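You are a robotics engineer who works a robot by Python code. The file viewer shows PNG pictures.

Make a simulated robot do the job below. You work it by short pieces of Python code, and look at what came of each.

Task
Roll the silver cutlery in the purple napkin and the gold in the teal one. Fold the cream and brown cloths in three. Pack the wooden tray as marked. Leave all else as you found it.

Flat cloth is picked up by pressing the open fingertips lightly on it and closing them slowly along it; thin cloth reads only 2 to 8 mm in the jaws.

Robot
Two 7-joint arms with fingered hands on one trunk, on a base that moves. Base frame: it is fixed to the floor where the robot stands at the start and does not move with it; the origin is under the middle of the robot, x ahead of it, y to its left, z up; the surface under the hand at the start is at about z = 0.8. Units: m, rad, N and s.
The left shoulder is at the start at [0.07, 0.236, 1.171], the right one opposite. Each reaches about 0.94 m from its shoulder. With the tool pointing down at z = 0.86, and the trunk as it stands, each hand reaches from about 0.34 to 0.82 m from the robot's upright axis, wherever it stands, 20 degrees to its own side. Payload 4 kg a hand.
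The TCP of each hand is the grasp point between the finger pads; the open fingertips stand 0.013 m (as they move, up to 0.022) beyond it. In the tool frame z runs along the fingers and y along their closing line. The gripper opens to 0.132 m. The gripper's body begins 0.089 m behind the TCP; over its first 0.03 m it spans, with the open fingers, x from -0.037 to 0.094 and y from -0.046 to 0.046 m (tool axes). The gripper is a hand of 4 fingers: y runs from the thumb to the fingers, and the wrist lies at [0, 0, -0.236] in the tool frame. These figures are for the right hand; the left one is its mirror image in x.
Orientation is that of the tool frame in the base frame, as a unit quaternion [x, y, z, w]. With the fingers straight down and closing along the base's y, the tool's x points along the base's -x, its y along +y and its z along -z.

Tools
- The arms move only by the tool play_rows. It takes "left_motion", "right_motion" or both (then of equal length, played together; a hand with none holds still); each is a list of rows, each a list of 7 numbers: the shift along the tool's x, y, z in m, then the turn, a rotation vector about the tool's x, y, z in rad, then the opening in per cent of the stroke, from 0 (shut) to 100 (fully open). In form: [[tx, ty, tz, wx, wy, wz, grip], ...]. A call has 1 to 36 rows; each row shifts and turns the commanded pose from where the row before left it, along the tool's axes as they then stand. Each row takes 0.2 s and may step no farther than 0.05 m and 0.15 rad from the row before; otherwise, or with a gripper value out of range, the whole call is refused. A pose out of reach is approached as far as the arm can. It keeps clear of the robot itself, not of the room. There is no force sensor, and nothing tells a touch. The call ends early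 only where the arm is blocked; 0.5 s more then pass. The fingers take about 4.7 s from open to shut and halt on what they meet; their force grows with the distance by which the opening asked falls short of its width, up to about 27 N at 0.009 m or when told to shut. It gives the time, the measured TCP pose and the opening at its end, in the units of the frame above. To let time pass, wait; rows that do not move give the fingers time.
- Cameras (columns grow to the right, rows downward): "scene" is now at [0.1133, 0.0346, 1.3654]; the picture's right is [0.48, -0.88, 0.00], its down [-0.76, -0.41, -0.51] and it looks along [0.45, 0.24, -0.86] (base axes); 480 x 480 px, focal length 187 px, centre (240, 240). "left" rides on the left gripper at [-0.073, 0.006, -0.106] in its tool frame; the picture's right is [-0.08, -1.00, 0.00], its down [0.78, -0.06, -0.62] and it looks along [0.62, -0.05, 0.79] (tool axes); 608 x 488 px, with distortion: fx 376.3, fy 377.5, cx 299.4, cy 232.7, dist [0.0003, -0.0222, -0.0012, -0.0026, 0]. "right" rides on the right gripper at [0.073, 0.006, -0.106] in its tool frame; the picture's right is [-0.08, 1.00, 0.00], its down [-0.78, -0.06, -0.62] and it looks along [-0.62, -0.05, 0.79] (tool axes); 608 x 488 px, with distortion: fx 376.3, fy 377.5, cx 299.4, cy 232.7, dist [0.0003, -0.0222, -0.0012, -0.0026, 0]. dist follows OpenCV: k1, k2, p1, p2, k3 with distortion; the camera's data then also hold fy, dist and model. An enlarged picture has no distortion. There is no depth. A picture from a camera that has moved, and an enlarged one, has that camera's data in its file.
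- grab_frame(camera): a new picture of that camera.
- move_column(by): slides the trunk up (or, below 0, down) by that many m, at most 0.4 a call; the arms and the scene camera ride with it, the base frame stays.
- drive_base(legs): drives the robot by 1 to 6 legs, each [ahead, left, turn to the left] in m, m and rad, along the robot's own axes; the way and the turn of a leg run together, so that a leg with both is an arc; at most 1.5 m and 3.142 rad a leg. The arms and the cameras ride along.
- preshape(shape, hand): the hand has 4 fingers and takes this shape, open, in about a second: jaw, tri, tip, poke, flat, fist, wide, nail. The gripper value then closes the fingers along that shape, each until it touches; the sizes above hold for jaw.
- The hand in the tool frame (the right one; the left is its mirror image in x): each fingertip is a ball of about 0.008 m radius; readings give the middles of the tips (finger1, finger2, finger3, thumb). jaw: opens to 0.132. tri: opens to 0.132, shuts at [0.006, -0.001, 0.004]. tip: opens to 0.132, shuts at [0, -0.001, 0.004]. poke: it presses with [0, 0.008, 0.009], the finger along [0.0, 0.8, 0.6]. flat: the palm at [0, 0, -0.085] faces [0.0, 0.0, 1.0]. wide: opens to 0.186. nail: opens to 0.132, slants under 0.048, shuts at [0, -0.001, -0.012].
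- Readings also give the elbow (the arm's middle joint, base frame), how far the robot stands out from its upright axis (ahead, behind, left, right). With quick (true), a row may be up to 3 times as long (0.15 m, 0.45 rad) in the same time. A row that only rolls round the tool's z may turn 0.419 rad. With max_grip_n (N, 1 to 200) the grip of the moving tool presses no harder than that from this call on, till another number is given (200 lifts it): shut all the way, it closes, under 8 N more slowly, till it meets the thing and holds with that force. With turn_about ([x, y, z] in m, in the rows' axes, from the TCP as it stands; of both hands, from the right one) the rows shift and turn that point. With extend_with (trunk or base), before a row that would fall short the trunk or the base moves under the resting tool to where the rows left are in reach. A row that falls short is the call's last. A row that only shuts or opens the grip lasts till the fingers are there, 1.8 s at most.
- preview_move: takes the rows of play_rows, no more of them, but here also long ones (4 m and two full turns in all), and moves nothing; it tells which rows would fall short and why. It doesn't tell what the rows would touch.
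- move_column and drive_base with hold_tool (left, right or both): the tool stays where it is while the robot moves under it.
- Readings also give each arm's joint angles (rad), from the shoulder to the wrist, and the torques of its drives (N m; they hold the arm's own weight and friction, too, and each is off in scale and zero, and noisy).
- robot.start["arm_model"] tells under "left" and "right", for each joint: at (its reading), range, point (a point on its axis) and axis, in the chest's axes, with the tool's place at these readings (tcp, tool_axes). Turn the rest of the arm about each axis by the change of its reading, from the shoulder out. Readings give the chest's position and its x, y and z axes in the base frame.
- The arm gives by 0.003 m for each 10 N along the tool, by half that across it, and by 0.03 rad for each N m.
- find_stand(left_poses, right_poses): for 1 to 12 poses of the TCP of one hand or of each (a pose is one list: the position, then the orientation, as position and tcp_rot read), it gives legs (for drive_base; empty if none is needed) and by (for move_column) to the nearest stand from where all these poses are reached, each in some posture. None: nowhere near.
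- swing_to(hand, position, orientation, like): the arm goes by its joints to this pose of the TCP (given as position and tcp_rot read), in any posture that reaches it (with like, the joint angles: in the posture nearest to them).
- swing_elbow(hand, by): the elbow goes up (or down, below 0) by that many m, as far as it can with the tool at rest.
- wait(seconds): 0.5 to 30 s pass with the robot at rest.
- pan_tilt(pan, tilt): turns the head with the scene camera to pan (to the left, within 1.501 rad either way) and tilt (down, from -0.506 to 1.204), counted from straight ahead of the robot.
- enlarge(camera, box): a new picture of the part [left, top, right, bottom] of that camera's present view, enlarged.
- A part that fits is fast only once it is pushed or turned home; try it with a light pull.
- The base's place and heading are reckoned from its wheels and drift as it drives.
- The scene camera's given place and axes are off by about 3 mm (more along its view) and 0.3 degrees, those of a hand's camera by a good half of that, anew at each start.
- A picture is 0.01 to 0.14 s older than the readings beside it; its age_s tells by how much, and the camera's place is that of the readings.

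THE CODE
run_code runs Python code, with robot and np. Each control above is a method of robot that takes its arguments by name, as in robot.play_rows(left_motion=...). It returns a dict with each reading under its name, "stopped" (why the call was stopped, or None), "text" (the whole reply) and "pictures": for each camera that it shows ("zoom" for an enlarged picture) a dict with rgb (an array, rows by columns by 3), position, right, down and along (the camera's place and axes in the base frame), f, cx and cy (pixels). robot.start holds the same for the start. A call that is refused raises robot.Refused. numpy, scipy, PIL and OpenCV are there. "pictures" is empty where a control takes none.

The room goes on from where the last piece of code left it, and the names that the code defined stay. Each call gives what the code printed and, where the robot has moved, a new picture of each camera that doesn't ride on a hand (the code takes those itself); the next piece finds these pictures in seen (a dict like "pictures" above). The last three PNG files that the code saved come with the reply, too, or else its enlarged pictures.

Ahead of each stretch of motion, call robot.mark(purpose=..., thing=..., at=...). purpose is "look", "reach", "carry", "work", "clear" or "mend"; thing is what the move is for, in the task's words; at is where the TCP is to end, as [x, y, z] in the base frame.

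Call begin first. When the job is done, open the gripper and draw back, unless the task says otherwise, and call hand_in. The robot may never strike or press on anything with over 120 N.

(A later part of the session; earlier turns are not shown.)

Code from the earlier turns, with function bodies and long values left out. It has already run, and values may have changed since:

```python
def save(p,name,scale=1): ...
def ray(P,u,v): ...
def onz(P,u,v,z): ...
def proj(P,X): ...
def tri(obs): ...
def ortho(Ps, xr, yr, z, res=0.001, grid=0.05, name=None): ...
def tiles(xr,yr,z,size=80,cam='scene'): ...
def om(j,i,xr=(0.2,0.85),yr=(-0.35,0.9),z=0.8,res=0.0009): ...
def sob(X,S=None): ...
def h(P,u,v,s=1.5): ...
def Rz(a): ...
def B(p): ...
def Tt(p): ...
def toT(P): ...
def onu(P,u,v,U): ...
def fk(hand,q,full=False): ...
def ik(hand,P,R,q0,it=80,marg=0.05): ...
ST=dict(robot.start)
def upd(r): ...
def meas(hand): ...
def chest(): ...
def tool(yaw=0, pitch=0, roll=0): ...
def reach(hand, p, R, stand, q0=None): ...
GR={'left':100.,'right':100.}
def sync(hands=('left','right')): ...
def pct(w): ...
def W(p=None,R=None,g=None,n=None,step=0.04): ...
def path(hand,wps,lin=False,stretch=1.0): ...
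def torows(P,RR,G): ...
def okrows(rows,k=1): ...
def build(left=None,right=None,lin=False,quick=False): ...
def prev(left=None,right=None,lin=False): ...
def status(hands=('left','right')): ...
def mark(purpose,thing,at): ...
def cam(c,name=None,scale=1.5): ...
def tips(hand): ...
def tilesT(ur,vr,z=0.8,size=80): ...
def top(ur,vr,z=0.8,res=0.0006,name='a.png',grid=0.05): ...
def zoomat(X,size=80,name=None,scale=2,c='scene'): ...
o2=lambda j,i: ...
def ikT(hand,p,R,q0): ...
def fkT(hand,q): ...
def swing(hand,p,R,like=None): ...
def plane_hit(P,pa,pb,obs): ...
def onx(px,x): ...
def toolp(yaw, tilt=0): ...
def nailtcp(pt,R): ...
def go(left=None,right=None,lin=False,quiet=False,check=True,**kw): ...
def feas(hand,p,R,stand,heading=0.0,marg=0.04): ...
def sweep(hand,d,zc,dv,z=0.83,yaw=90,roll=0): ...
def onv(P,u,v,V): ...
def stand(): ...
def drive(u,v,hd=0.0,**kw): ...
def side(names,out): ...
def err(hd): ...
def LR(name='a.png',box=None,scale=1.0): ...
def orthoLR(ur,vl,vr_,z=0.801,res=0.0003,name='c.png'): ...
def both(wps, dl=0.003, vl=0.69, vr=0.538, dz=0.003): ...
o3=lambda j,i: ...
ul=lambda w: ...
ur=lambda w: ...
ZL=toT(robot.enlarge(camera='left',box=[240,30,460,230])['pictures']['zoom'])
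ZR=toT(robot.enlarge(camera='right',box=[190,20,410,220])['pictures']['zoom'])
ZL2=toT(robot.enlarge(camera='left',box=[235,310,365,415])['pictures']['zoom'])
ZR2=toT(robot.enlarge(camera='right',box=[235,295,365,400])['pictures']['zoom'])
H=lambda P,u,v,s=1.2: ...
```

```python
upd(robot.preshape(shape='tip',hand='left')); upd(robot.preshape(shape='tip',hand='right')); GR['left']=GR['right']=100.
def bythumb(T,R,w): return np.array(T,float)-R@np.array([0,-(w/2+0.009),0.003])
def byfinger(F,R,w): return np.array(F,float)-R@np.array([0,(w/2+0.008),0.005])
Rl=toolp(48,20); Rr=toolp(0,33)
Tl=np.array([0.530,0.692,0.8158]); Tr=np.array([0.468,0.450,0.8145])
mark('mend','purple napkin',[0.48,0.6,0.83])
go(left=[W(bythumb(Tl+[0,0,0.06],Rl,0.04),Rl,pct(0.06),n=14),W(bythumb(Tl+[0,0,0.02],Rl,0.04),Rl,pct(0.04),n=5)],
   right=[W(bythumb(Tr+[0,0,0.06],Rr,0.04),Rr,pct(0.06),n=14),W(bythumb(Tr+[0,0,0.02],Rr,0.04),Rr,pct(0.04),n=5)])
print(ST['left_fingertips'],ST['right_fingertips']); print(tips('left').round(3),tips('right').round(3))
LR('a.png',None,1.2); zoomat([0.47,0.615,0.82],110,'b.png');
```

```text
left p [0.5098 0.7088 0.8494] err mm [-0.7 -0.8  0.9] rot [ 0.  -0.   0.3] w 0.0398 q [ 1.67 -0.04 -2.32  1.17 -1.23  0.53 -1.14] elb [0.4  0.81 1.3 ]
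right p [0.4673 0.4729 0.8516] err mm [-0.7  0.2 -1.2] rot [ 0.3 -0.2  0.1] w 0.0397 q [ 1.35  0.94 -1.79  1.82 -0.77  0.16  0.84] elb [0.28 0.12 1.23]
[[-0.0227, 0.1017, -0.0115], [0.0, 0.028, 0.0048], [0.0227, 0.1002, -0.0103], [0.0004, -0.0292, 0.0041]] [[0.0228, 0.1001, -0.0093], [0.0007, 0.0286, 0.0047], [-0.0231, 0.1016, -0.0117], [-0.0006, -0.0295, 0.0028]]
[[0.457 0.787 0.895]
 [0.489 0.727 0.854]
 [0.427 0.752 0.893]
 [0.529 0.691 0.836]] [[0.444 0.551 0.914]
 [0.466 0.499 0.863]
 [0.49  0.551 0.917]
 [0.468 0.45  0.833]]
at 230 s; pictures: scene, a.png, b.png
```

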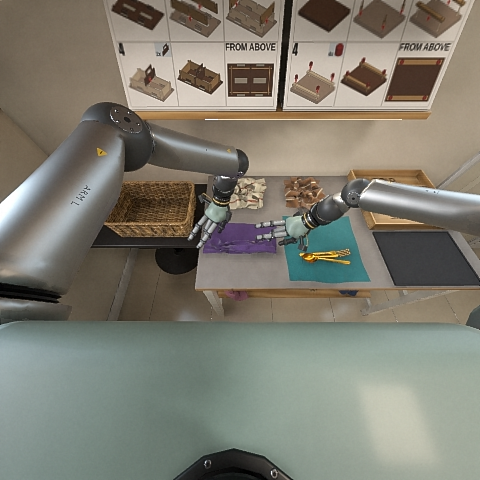

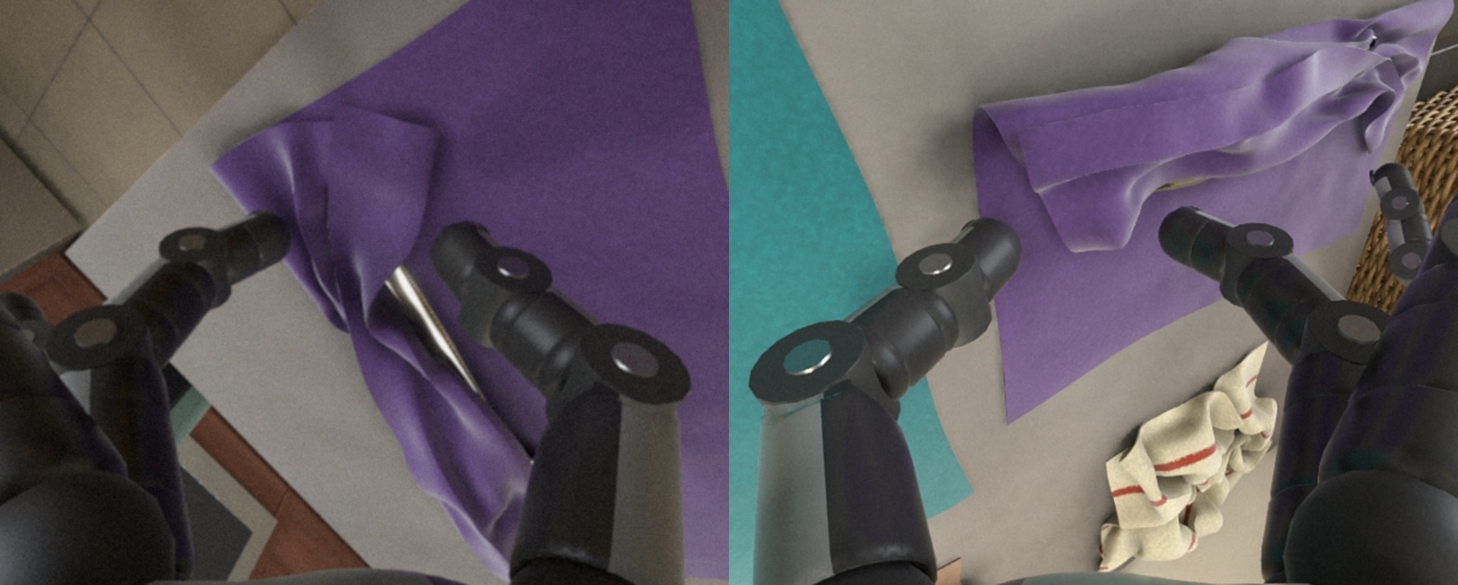

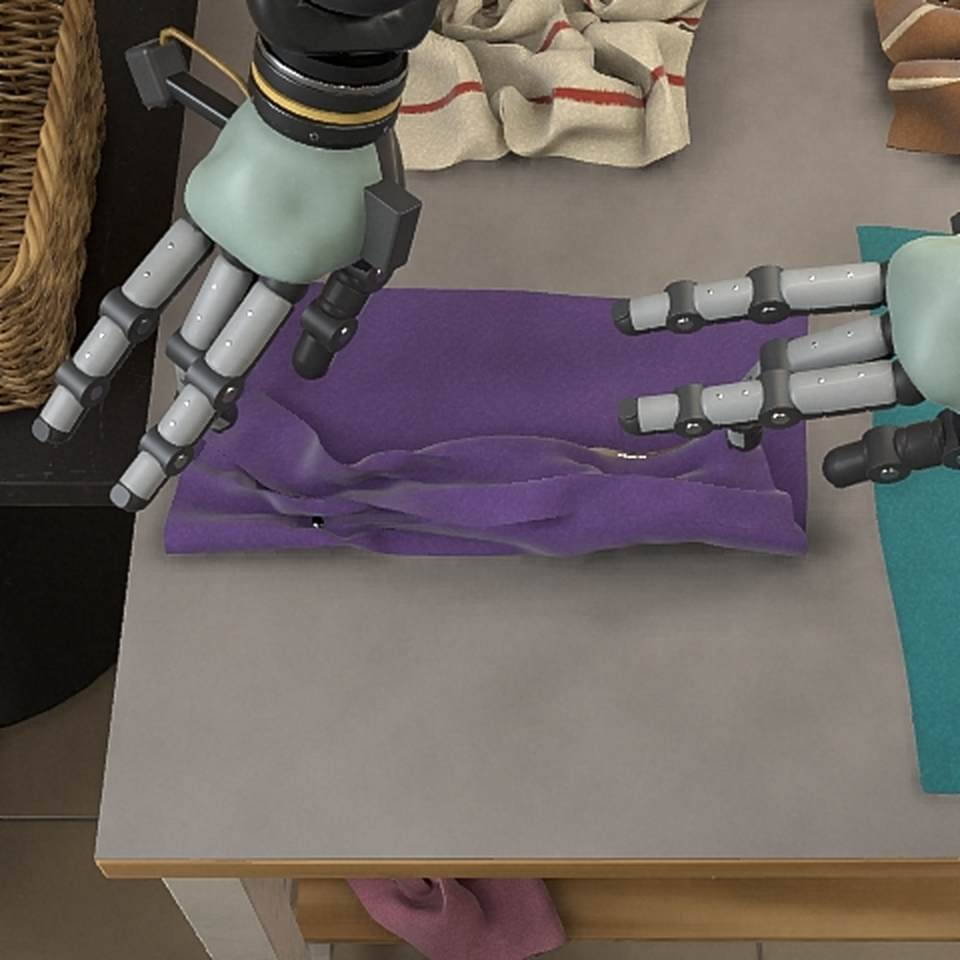

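```python
Lc=cam('left');Rc=cam('right')
print('R crest',tri([H(ZR,1100,138),H(Rc,1036,192)])); print('R fold',tri([H(ZR,905,243),H(Rc,1070,250)])); print('R hemcorner',tri([H(ZR,1234,88),H(Rc,1018,133)]))
print('L fold end',tri([H(ZL,578,293),H(Lc,437,127)])); print('L corner',tri([H(ZL,467,143),H(Lc,345,103)]))
print('L fold mid',plane_hit(ZL,(400*1.25,460*1.25),(520*1.25,350*1.25),H(Lc,420,232)),plane_hit(ZL,(400*1.25,460*1.25),(520*1.25,350*1.25),H(Lc,390,272)))
print('base edge R',onz(*H(Rc,985,200),0.801),onz(*H(Rc,1007,423),0.801))
```

```text
R crest (array([0.46264171, 0.47466376, 0.81686016]), [0.000977283805557884, 0.0009772838055578086])
R fold (array([0.49839413, 0.49128675, 0.80602686]), [0.00010904712706266925, 0.00010904712706254698])
R hemcorner (array([0.44151975, 0.46964331, 0.81937945]), [0.0021786530809062856, 0.002178653080906371])
L fold end (array([0.53457268, 0.72135821, 0.81008281]), [0.000261748952049107, 0.0002617489520490645])
L corner (array([0.50969466, 0.74382669, 0.80387955]), [0.0007516052284870223, 0.0007516052284867311])
L fold mid [0.51217947 0.69372637 0.81517367] [0.50071044 0.68962706 0.82812993]
base edge R [0.46742329 0.46293519 0.801     ] [0.5866001  0.44733424 0.801     ]
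at 230 s; pictures: none, as the robot has not moved
```

```python
Tl0=np.array([0.525,0.684,0.8150]); Tl1=np.array([0.507,0.708,0.8150])
Tr0=np.array([0.462,0.453,0.8150]); Tr1=np.array([0.462,0.484,0.8150])
go(left=[W(bythumb(Tl0+[0,0,0.006],Rl,0.04),n=2),W(bythumb(Tl0,Rl,0.04),n=2),W(bythumb(Tl1,Rl,0.024),g=pct(0.024),n=6)],
   right=[W(bythumb(Tr0+[0,0,0.006],Rr,0.04),n=2),W(bythumb(Tr0,Rr,0.04),n=2),W(bythumb(Tr1,Rr,0.032),g=pct(0.032),n=6)])
print(tips('left').round(3),tips('right').round(3))
LR('a.png',[150,40,450,300],1.2);
```

```text
left p [0.4929 0.7204 0.8264] err mm [-0.2 -0.2  1.4] rot [ 0.1 -0.1 -0.1] w 0.0235 q [ 1.64  0.   -2.31  1.25 -1.2   0.46 -1.1 ] elb [0.4  0.83 1.29]
right p [0.4612 0.5035 0.8305] err mm [-0.8  0.2 -0.6] rot [ 0.3 -0.1  0.3] w 0.0307 q [ 1.31  0.87 -1.82  1.82 -0.72  0.1   0.87] elb [0.29 0.13 1.21]
[[0.441 0.797 0.87 ]
 [0.48  0.732 0.829]
 [0.411 0.764 0.871]
 [0.506 0.708 0.817]] [[0.438 0.582 0.893]
 [0.461 0.525 0.84 ]
 [0.484 0.581 0.891]
 [0.461 0.485 0.813]]
at 232 s; pictures: scene, a.png
```

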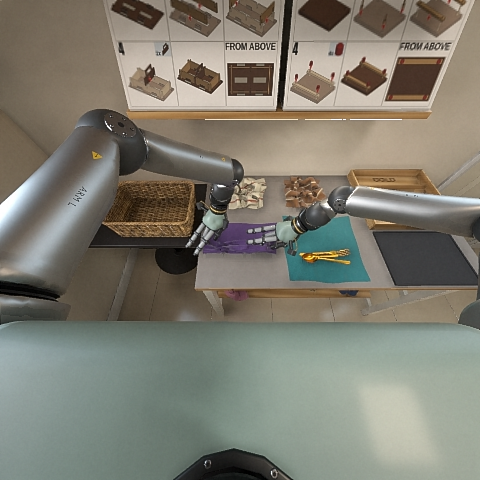

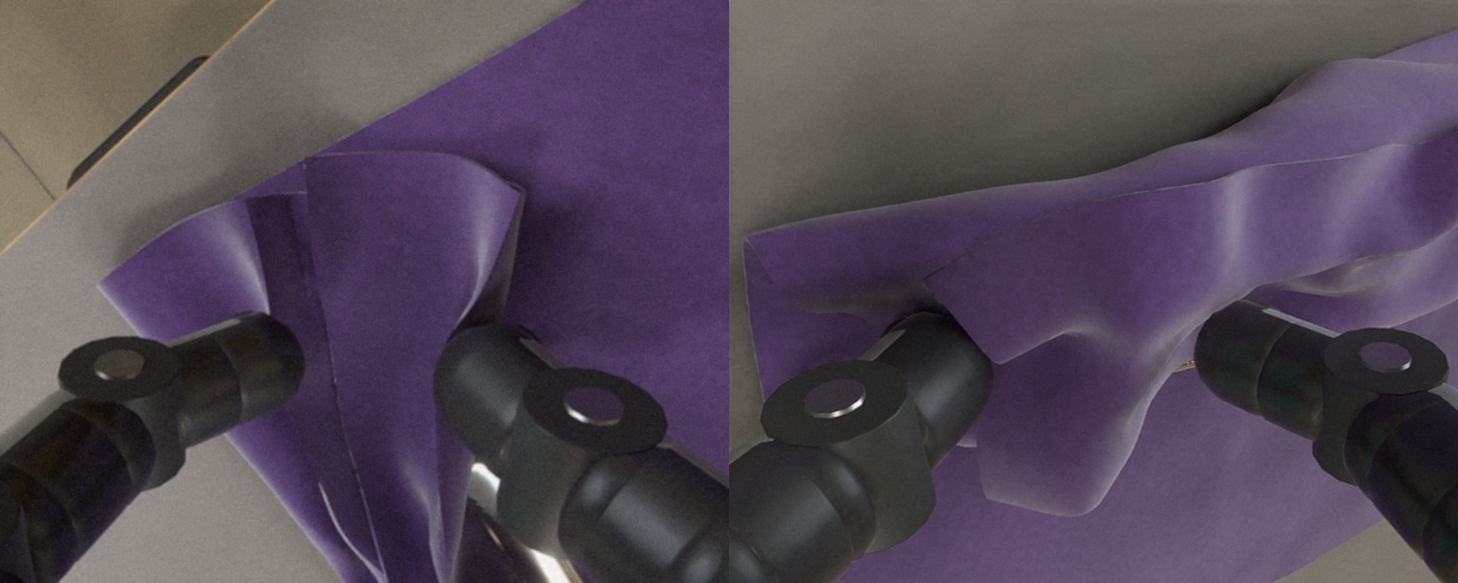

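```python
Rl2=toolp(48,6)
go(left=[W(bythumb([0.507,0.709,0.8155],Rl2,0.022),Rl2,pct(0.022),n=3),W(bythumb([0.502,0.713,0.8155],Rl2,0.0),g=0,n=6),W(n=3)],
   right=[W(bythumb([0.461,0.487,0.8165],Rr,0.02),g=pct(0.02),n=3),W(bythumb([0.461,0.487,0.8195],Rr,0.0),g=0,n=6),W(n=3)],max_grip_n=20)
print(ST['left_fingertips'],ST['right_fingertips'])
LR('a.png',[150,40,450,300],1.2);
```

```text
left p [0.4956 0.7184 0.8204] err mm [ 0.  -0.4  1. ] rot [ 0.1  0.  -0.1] w 0.006 q [ 1.67  0.22 -2.23  1.54 -1.02  0.17 -0.99] elb [0.4 0.9 1.3]
right p [0.4599 0.4929 0.8261] err mm [-1.1 -0.  -0.8] rot [ 0.3 -0.2  0.1] w 0.01 q [ 1.3   0.89 -1.82  1.81 -0.72  0.11  0.84] elb [0.29 0.13 1.21]
[[-0.0231, 0.0799, 0.0025], [0.0005, 0.003, 0.0006], [0.0228, 0.0838, 0.0021], [-0.0008, -0.0091, 0.0017]] [[0.0233, 0.0845, 0.001], [0.0006, 0.0065, 0.0009], [-0.023, 0.0788, 0.0031], [0.0, -0.011, 0.0019]]
at 236 s; pictures: scene, a.png
```

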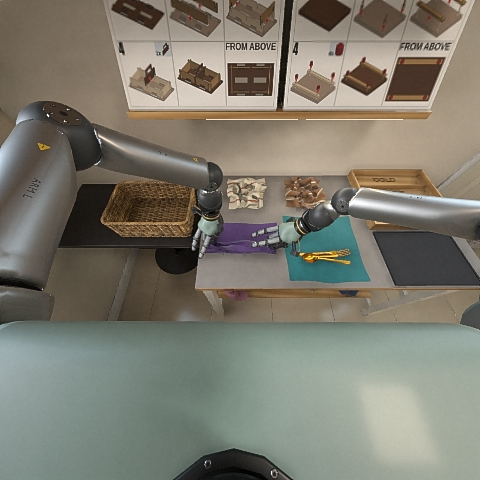

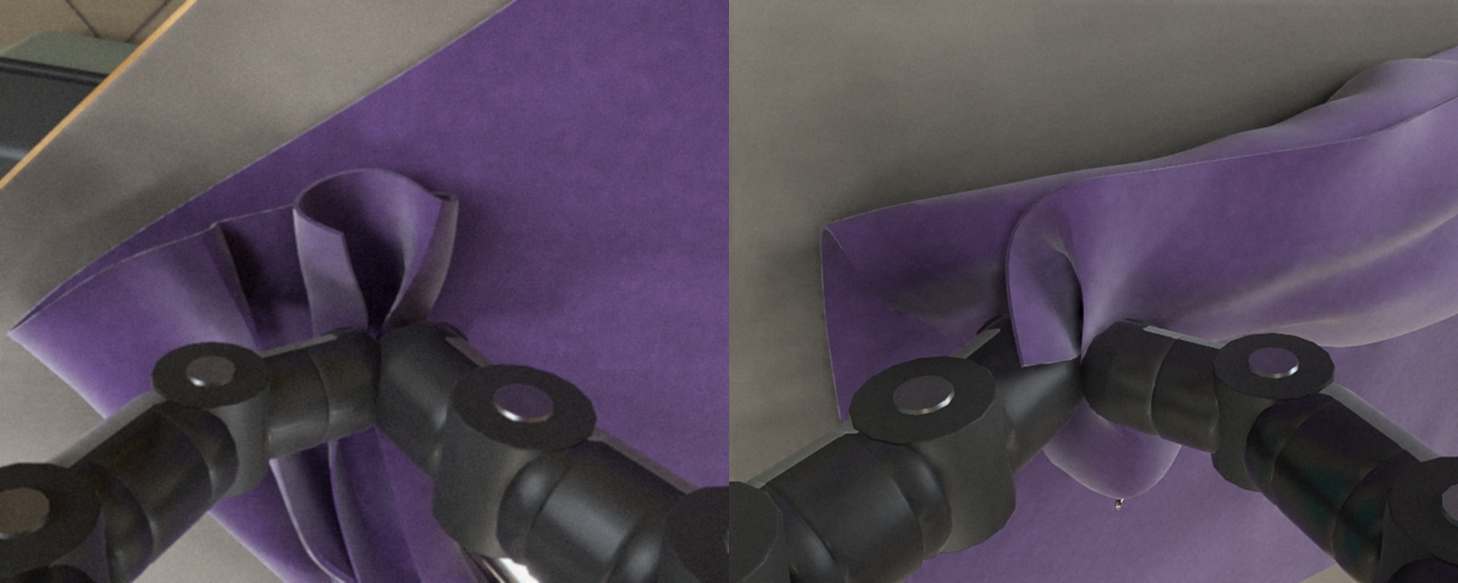

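```python
Rl3=toolp(60,10); Rr3=toolp(20,20)
go(left=[W([0.485,0.72,0.85],Rl2,n=4),W([0.44,0.722,0.872],Rl3,n=5),W([0.41,0.722,0.868],n=3)],
   right=[W([0.458,0.492,0.865],n=4),W([0.425,0.49,0.895],Rr3,n=5),W([0.39,0.49,0.895],n=3)])
LR('a.png',None,1.2); zoomat([0.45,0.615,0.82],130,'b.png');
```

```text
left p [0.4098 0.7216 0.869 ] err mm [-0.2 -0.4  1. ] rot [-0.1  0.2 -0.1] w 0.0 q [ 1.73  0.33 -2.12  1.86 -1.15  0.15 -0.61] elb [0.39 0.93 1.32]
right p [0.3895 0.4898 0.8946] err mm [-0.5 -0.2 -0.4] rot [ 0.1 -0.1 -0.2] w 0.0098 q [ 1.53  0.84 -1.83  2.09 -1.06  0.06  0.87] elb [0.31 0.14 1.26]
at 240 s; pictures: scene, a.png, b.png
```

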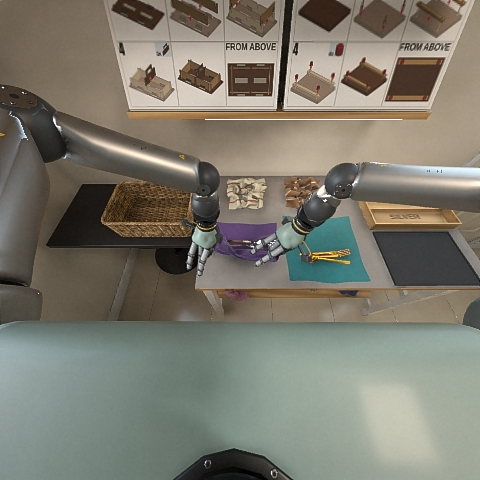

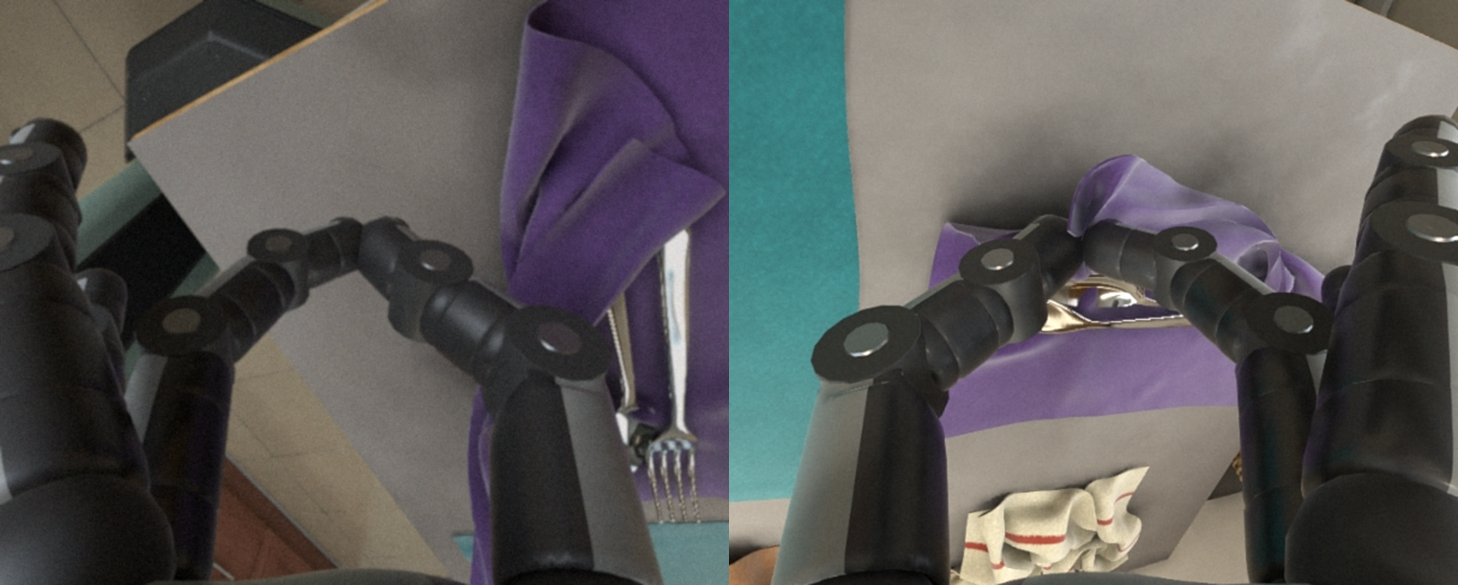

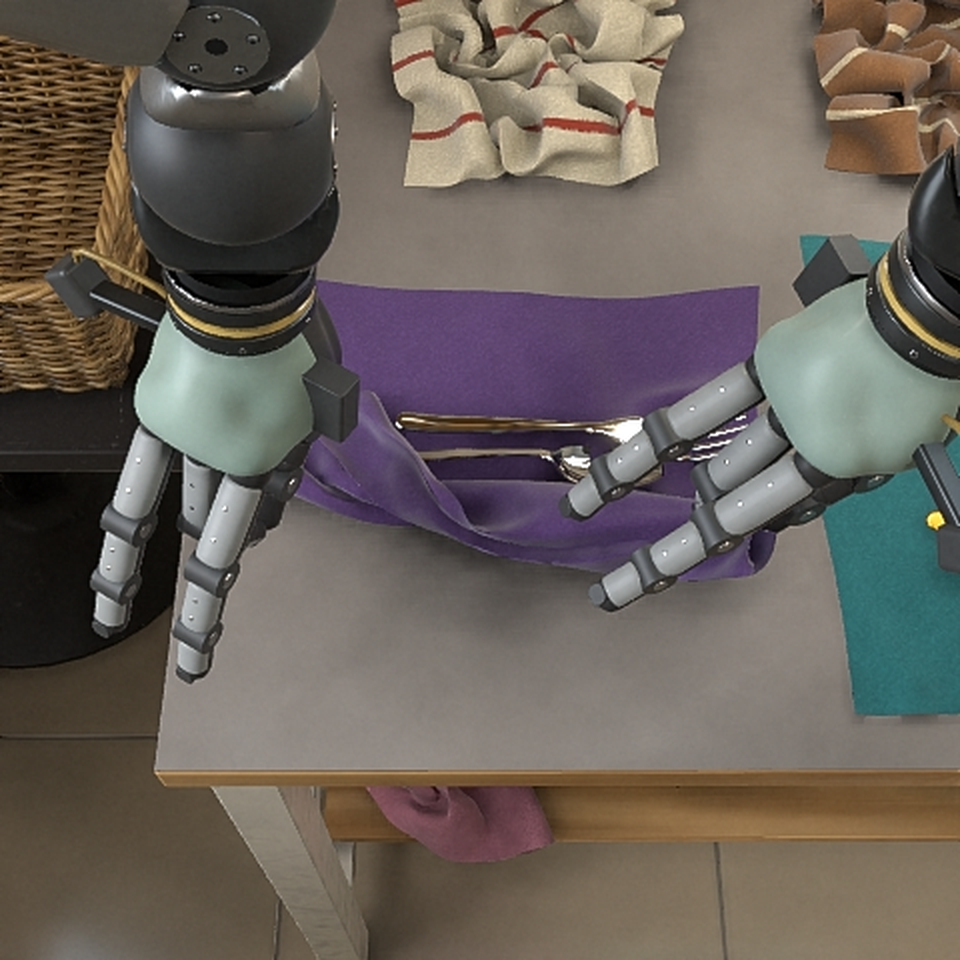

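```python
go(left=[W([0.43,0.725,0.885],toolp(60,0),pct(0.045),n=11)],
   right=[W([0.345,0.487,0.875],toolp(15,15),n=4),W([0.312,0.484,0.84],toolp(10,12),n=4),W([0.308,0.483,0.826],n=3)])
LR('a.png',None,1.2); Ps=top((0.26,0.64),(0.42,0.80),0.805,res=0.0004,name='c.png',grid=0.02)
```

```text
left p [0.4296 0.7249 0.8858] err mm [-0.4 -0.1  0.8] rot [-0.1 -0.2 -0.1] w 0.0443 q [ 1.78  0.44 -2.1   1.99 -1.09 -0.01 -0.59] elb [0.38 0.97 1.33]
right p [0.3072 0.483  0.8252] err mm [-0.8  0.  -0.8] rot [ 0.2  0.2 -0.1] w 0.0098 q [ 1.4   0.8  -1.96  2.27 -1.03 -0.35  1.17] elb [0.31 0.15 1.22]
at 244 s; pictures: scene, a.png, c.png
```

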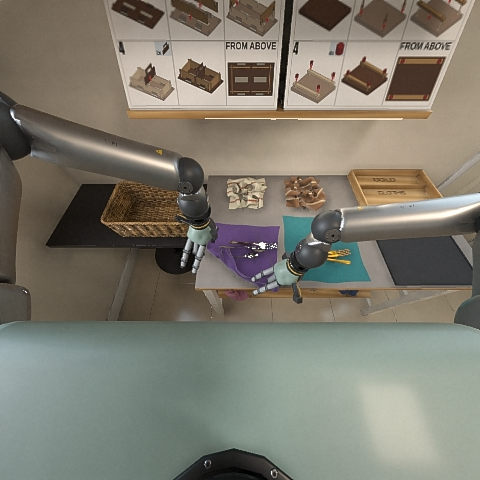

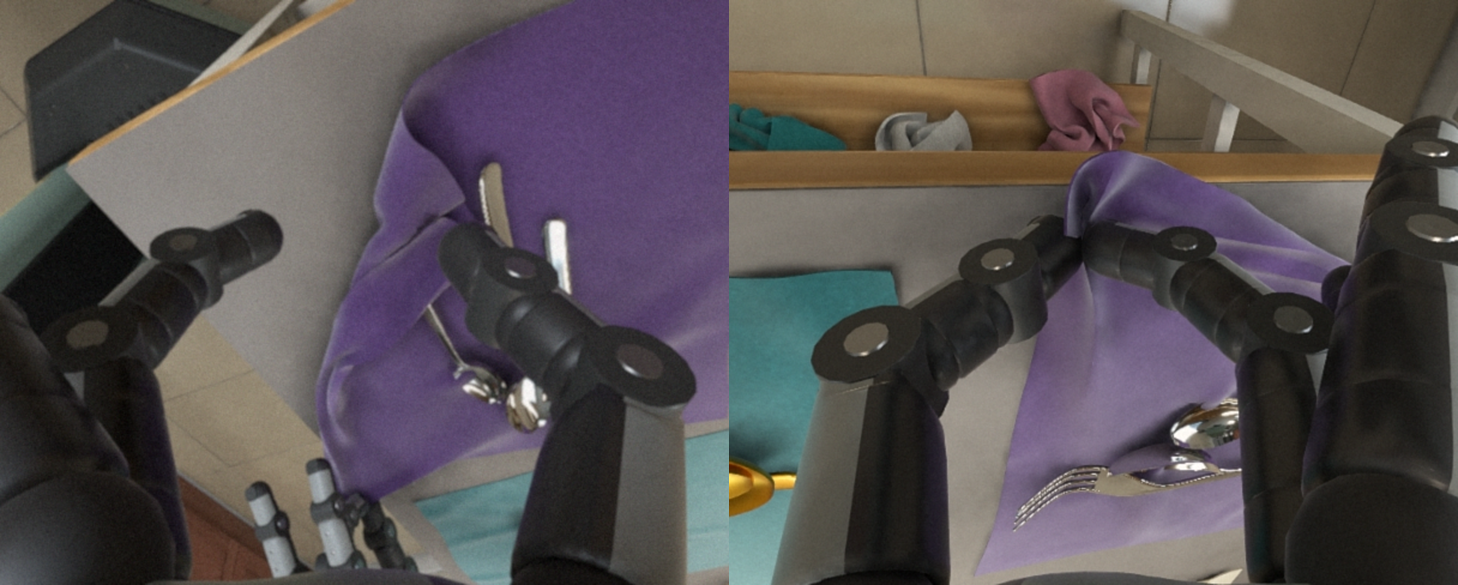

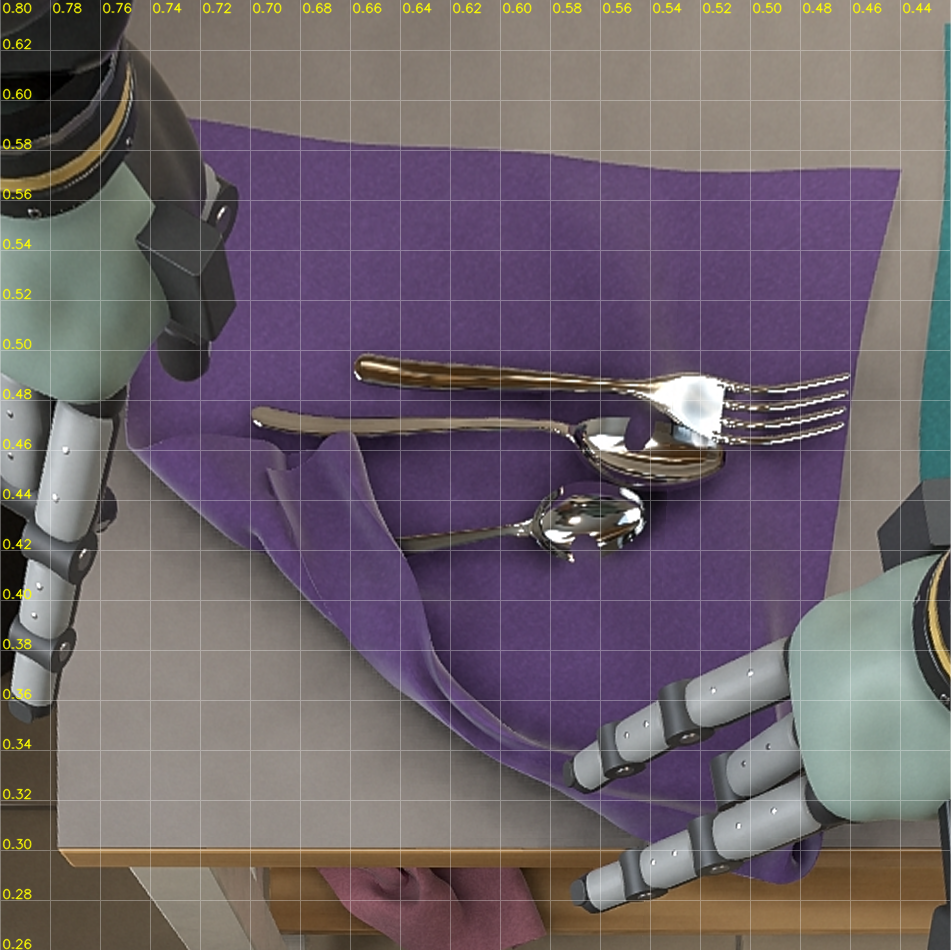

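```python
ZL=toT(robot.enlarge(camera='left',box=[260,60,460,300])['pictures']['zoom']); save(ZL,'a.png',1.5)
ZS=zoomat([0.44,0.68,0.82],40,'b.png')
print(ZL['rgb'].shape)
```

```text
(486, 608, 3)
at 244 s; pictures: a.png, b.png
```

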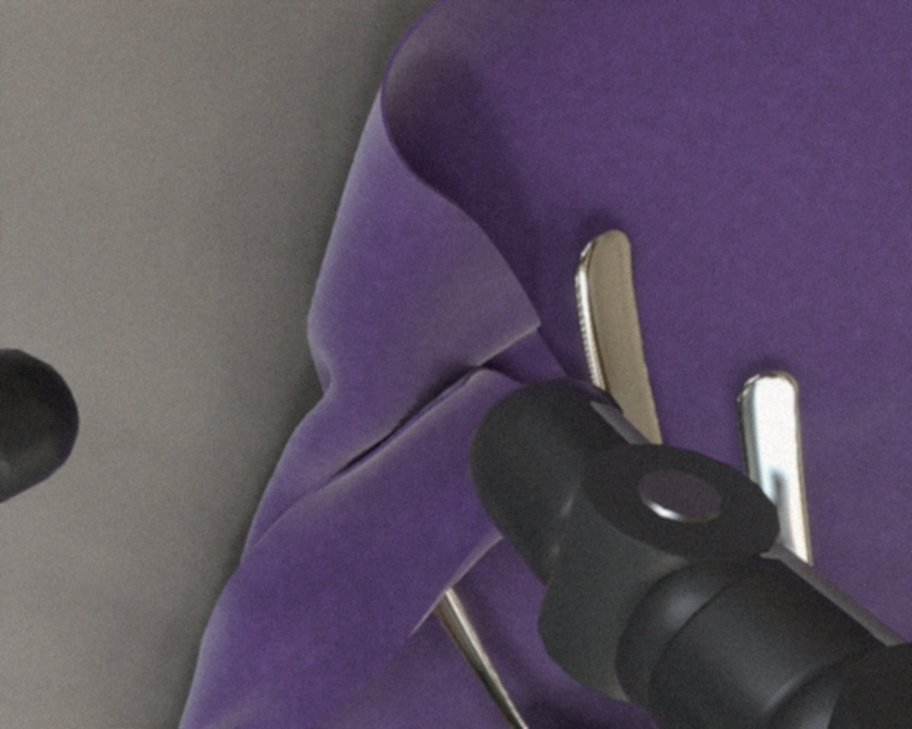

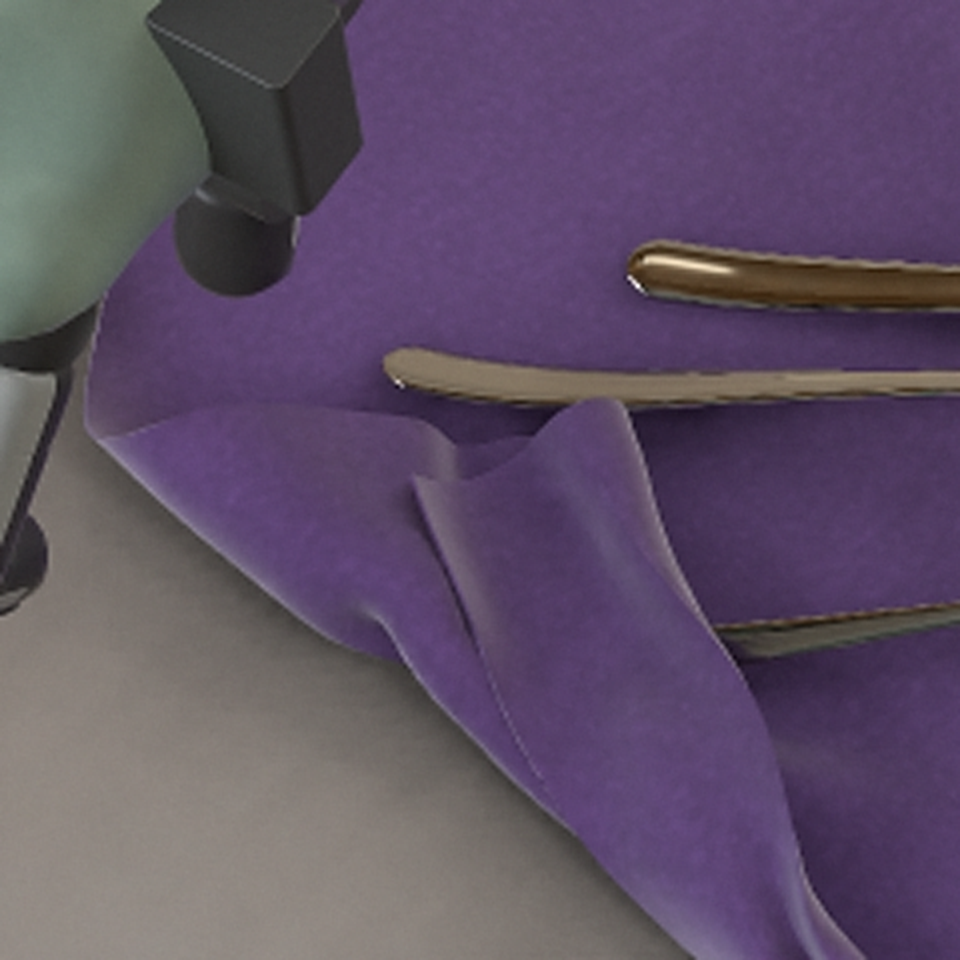

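```python
print('corner',tri([h(ZS,414,477,2),h(ZL,483,367)])); print('pleat',tri([h(ZS,457,445,2),h(ZL,540,324)]))
print('spoon end',tri([h(ZS,384,365,2),h(ZL,607,230)]),'fork end',tri([h(ZS,627,268,2),h(ZL,770,372)]))
print('fold', plane_hit(ZL,(500,540),(413,632),h(ZS,690,590,2)), plane_hit(ZL,(500,540),(413,632),h(ZS,760,710,2)))
for z in (0.815,0.825): print(onz(*h(ZS,620,402,2),z))
```

```text
corner (array([0.4482878 , 0.68835595, 0.82163923]), [0.0048932319141616, 0.004893231914161449])
pleat (array([0.46025328, 0.6835658 , 0.8087155 ]), [0.004023638292630753, 0.004023638292630768])
spoon end (array([0.47541384, 0.6964938 , 0.80974919]), [0.004356026404952053, 0.004356026404952059]) fork end (array([0.49455673, 0.65650801, 0.81012581]), [0.0044092118459779775, 0.00440921184597796])
fold [0.41289997 0.6443593  0.84308041] [0.39070202 0.63305009 0.84697499]
[0.46122962 0.65813325 0.815     ]
[0.45587103 0.65745976 0.825     ]
at 244 s; pictures: none, as the robot has not moved
```

```python
Rl=toolp(180,28)
T0_=np.array([0.441,0.708,0.8165]); T1_=np.array([0.441,0.673,0.8160])
go(left=[W([0.435,0.71,0.89],toolp(120,14),pct(0.04),n=9),W(bythumb(T0_+[0,0,0.03],Rl,0.036),Rl,pct(0.036),n=9),W(bythumb(T0_,Rl,0.036),n=4),W(bythumb(T1_,Rl,0.028),g=pct(0.028),n=6)],max_grip_n=20)
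print(tips('left').round(3))
save(toT(robot.enlarge(camera='left',box=[150,40,450,300])['pictures']['zoom']),'a.png',1.5); zoomat([0.44,0.66,0.82],50,'b.png');
```

```text
left p [0.441  0.6527 0.8306] err mm [-0.  -1.4  1.2] rot [-0.   0.1 -0. ] w 0.0278 q [ 1.32  0.69 -1.8   1.87 -0.8  -0.08  1.07] elb [0.33 1.05 1.2 ]
[[0.417 0.568 0.887]
 [0.441 0.631 0.837]
 [0.464 0.568 0.89 ]
 [0.441 0.672 0.815]]
at 251 s; pictures: scene, a.png, b.png
```

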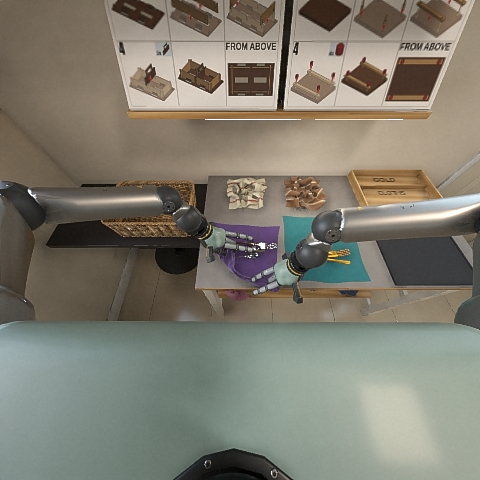

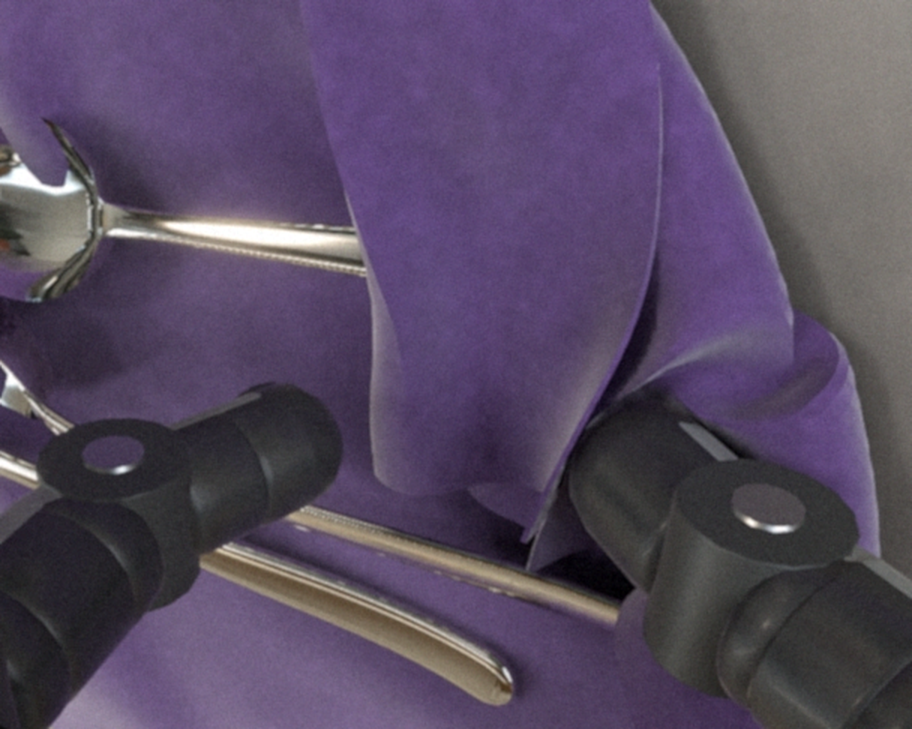

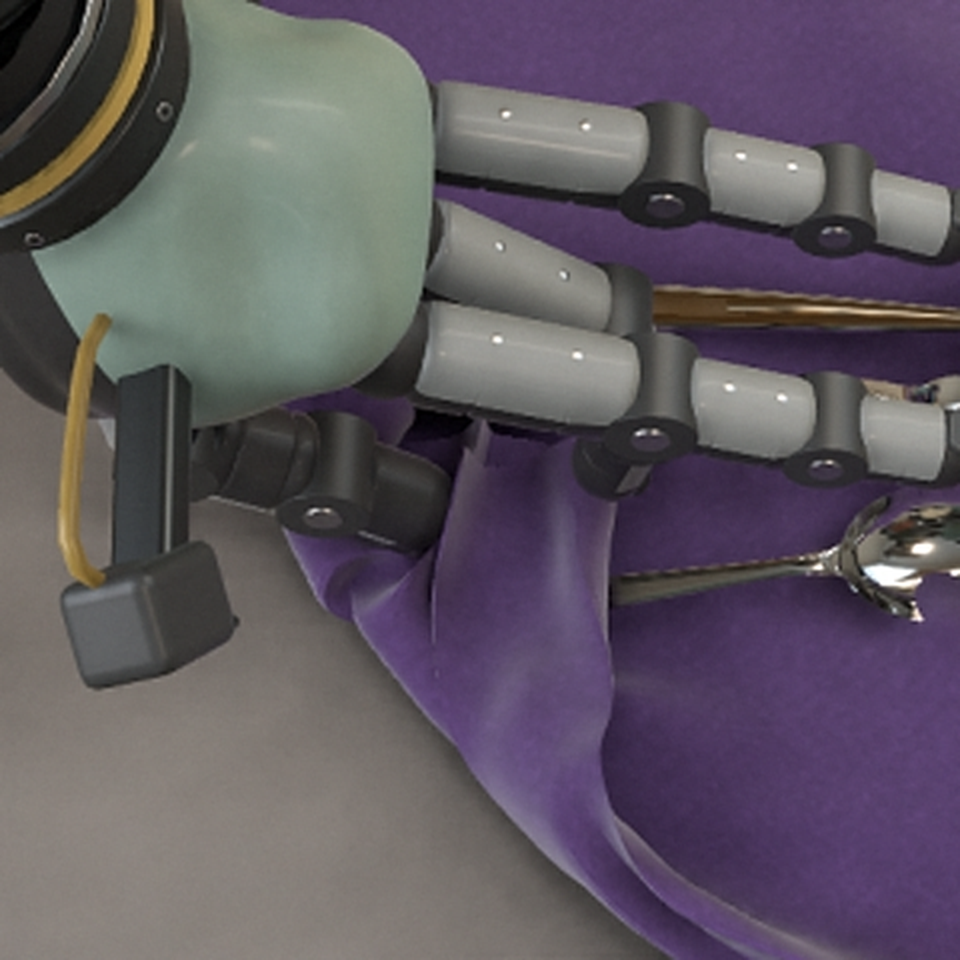

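```python
Rl=toolp(180,18)
go(left=[W(bythumb([0.439,0.670,0.8155],Rl,0.024),Rl,pct(0.024),n=2),W(bythumb([0.439,0.666,0.8160],Rl,0.0),g=0,n=6),W(n=3)],max_grip_n=20)
print(ST['left_fingertips'])
save(toT(robot.enlarge(camera='left',box=[150,40,450,300])['pictures']['zoom']),'a.png',1.2)
go(left=[W([0.432,0.675,0.85],n=4),W([0.405,0.70,0.868],toolp(170,15),n=4)])
cam('left','b.png'); zoomat([0.42,0.63,0.82],110,'c.png');
```

```text
left p [0.4388 0.6577 0.8221] err mm [-0.2 -0.7  0.5] rot [0.2 0.  0.1] w 0.0056 q [ 1.36  0.57 -1.82  1.84 -0.96 -0.16  1.2 ] elb [0.36 1.01 1.21]
[[-0.0225, 0.0779, 0.0042], [0.0001, 0.0032, 0.0022], [0.0234, 0.0805, 0.0023], [0.0003, -0.0119, 0.0027]]
left p [0.4048 0.6986 0.8691] err mm [-0.2 -1.4  1.1] rot [-0.1 -0.1  0. ] w 0.0054 q [ 1.48  0.67 -1.82  2.03 -1.08 -0.1   1.13] elb [0.34 1.04 1.25]
at 257 s; pictures: scene, a.png, b.png, c.png
```

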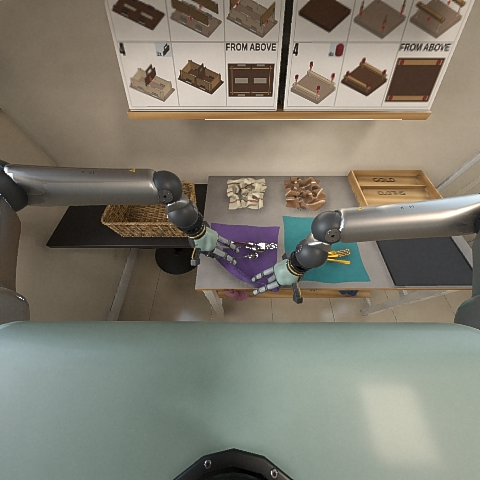

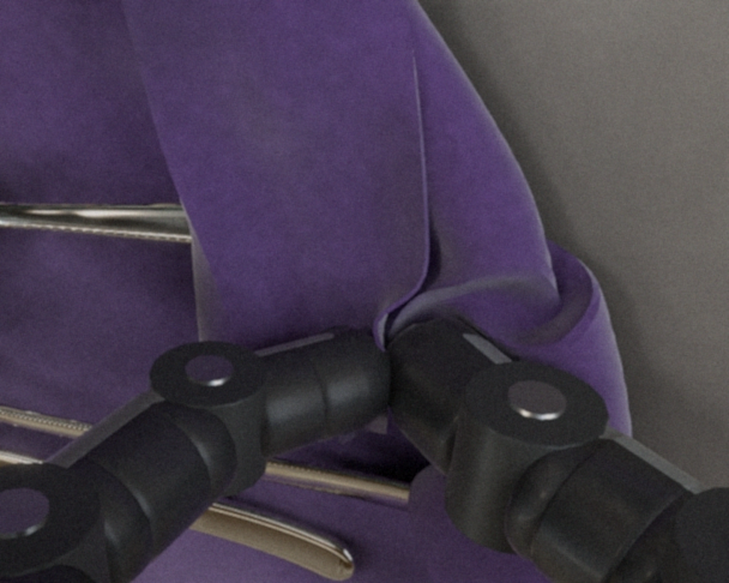

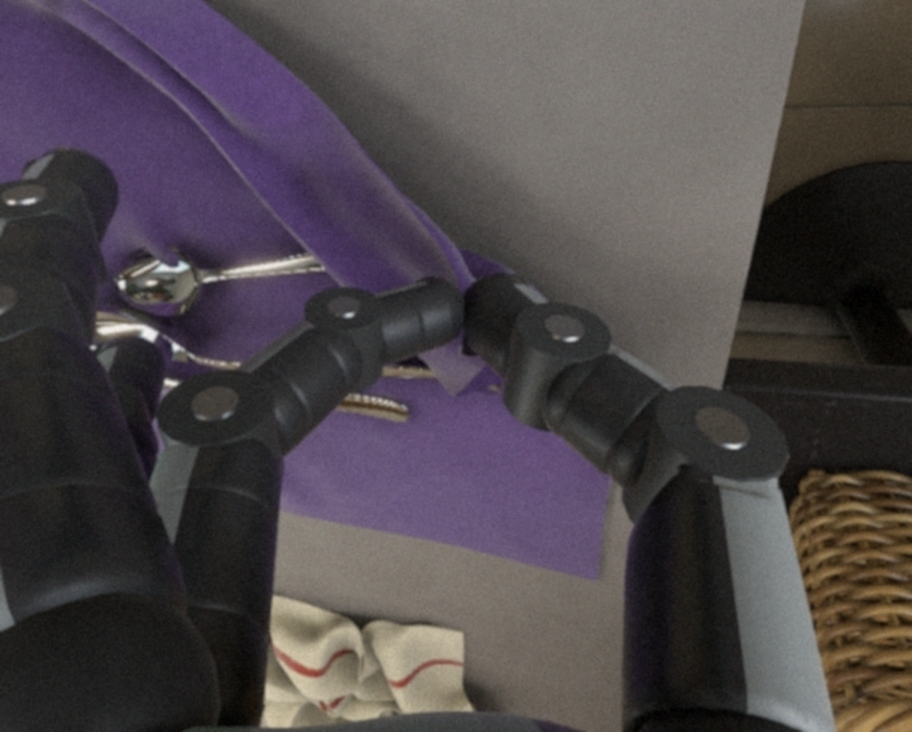

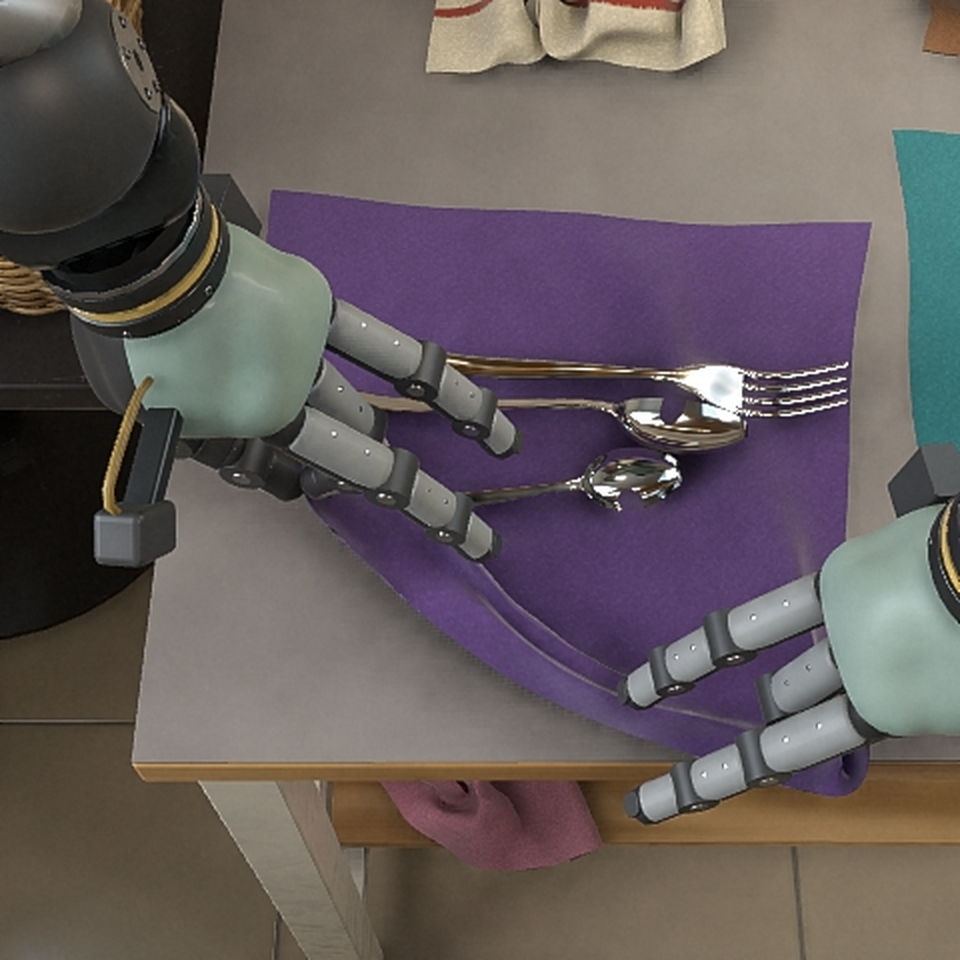

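```python
go(left=[W([0.36,0.728,0.868],toolp(170,12),n=4),W([0.325,0.742,0.838],toolp(170,12),n=5)])
LR('a.png',None,1.2); Ps=top((0.26,0.64),(0.42,0.80),0.805,res=0.0004,name='c.png',grid=0.02)
```

```text
left p [0.3248 0.7406 0.8393] err mm [-0.2 -1.4  1.3] rot [0.1 0.1 0.1] w 0.0038 q [ 1.41  0.79 -1.91  2.25 -1.07 -0.3   1.19] elb [0.32 1.07 1.23]
at 259 s; pictures: scene, a.png, c.png
```

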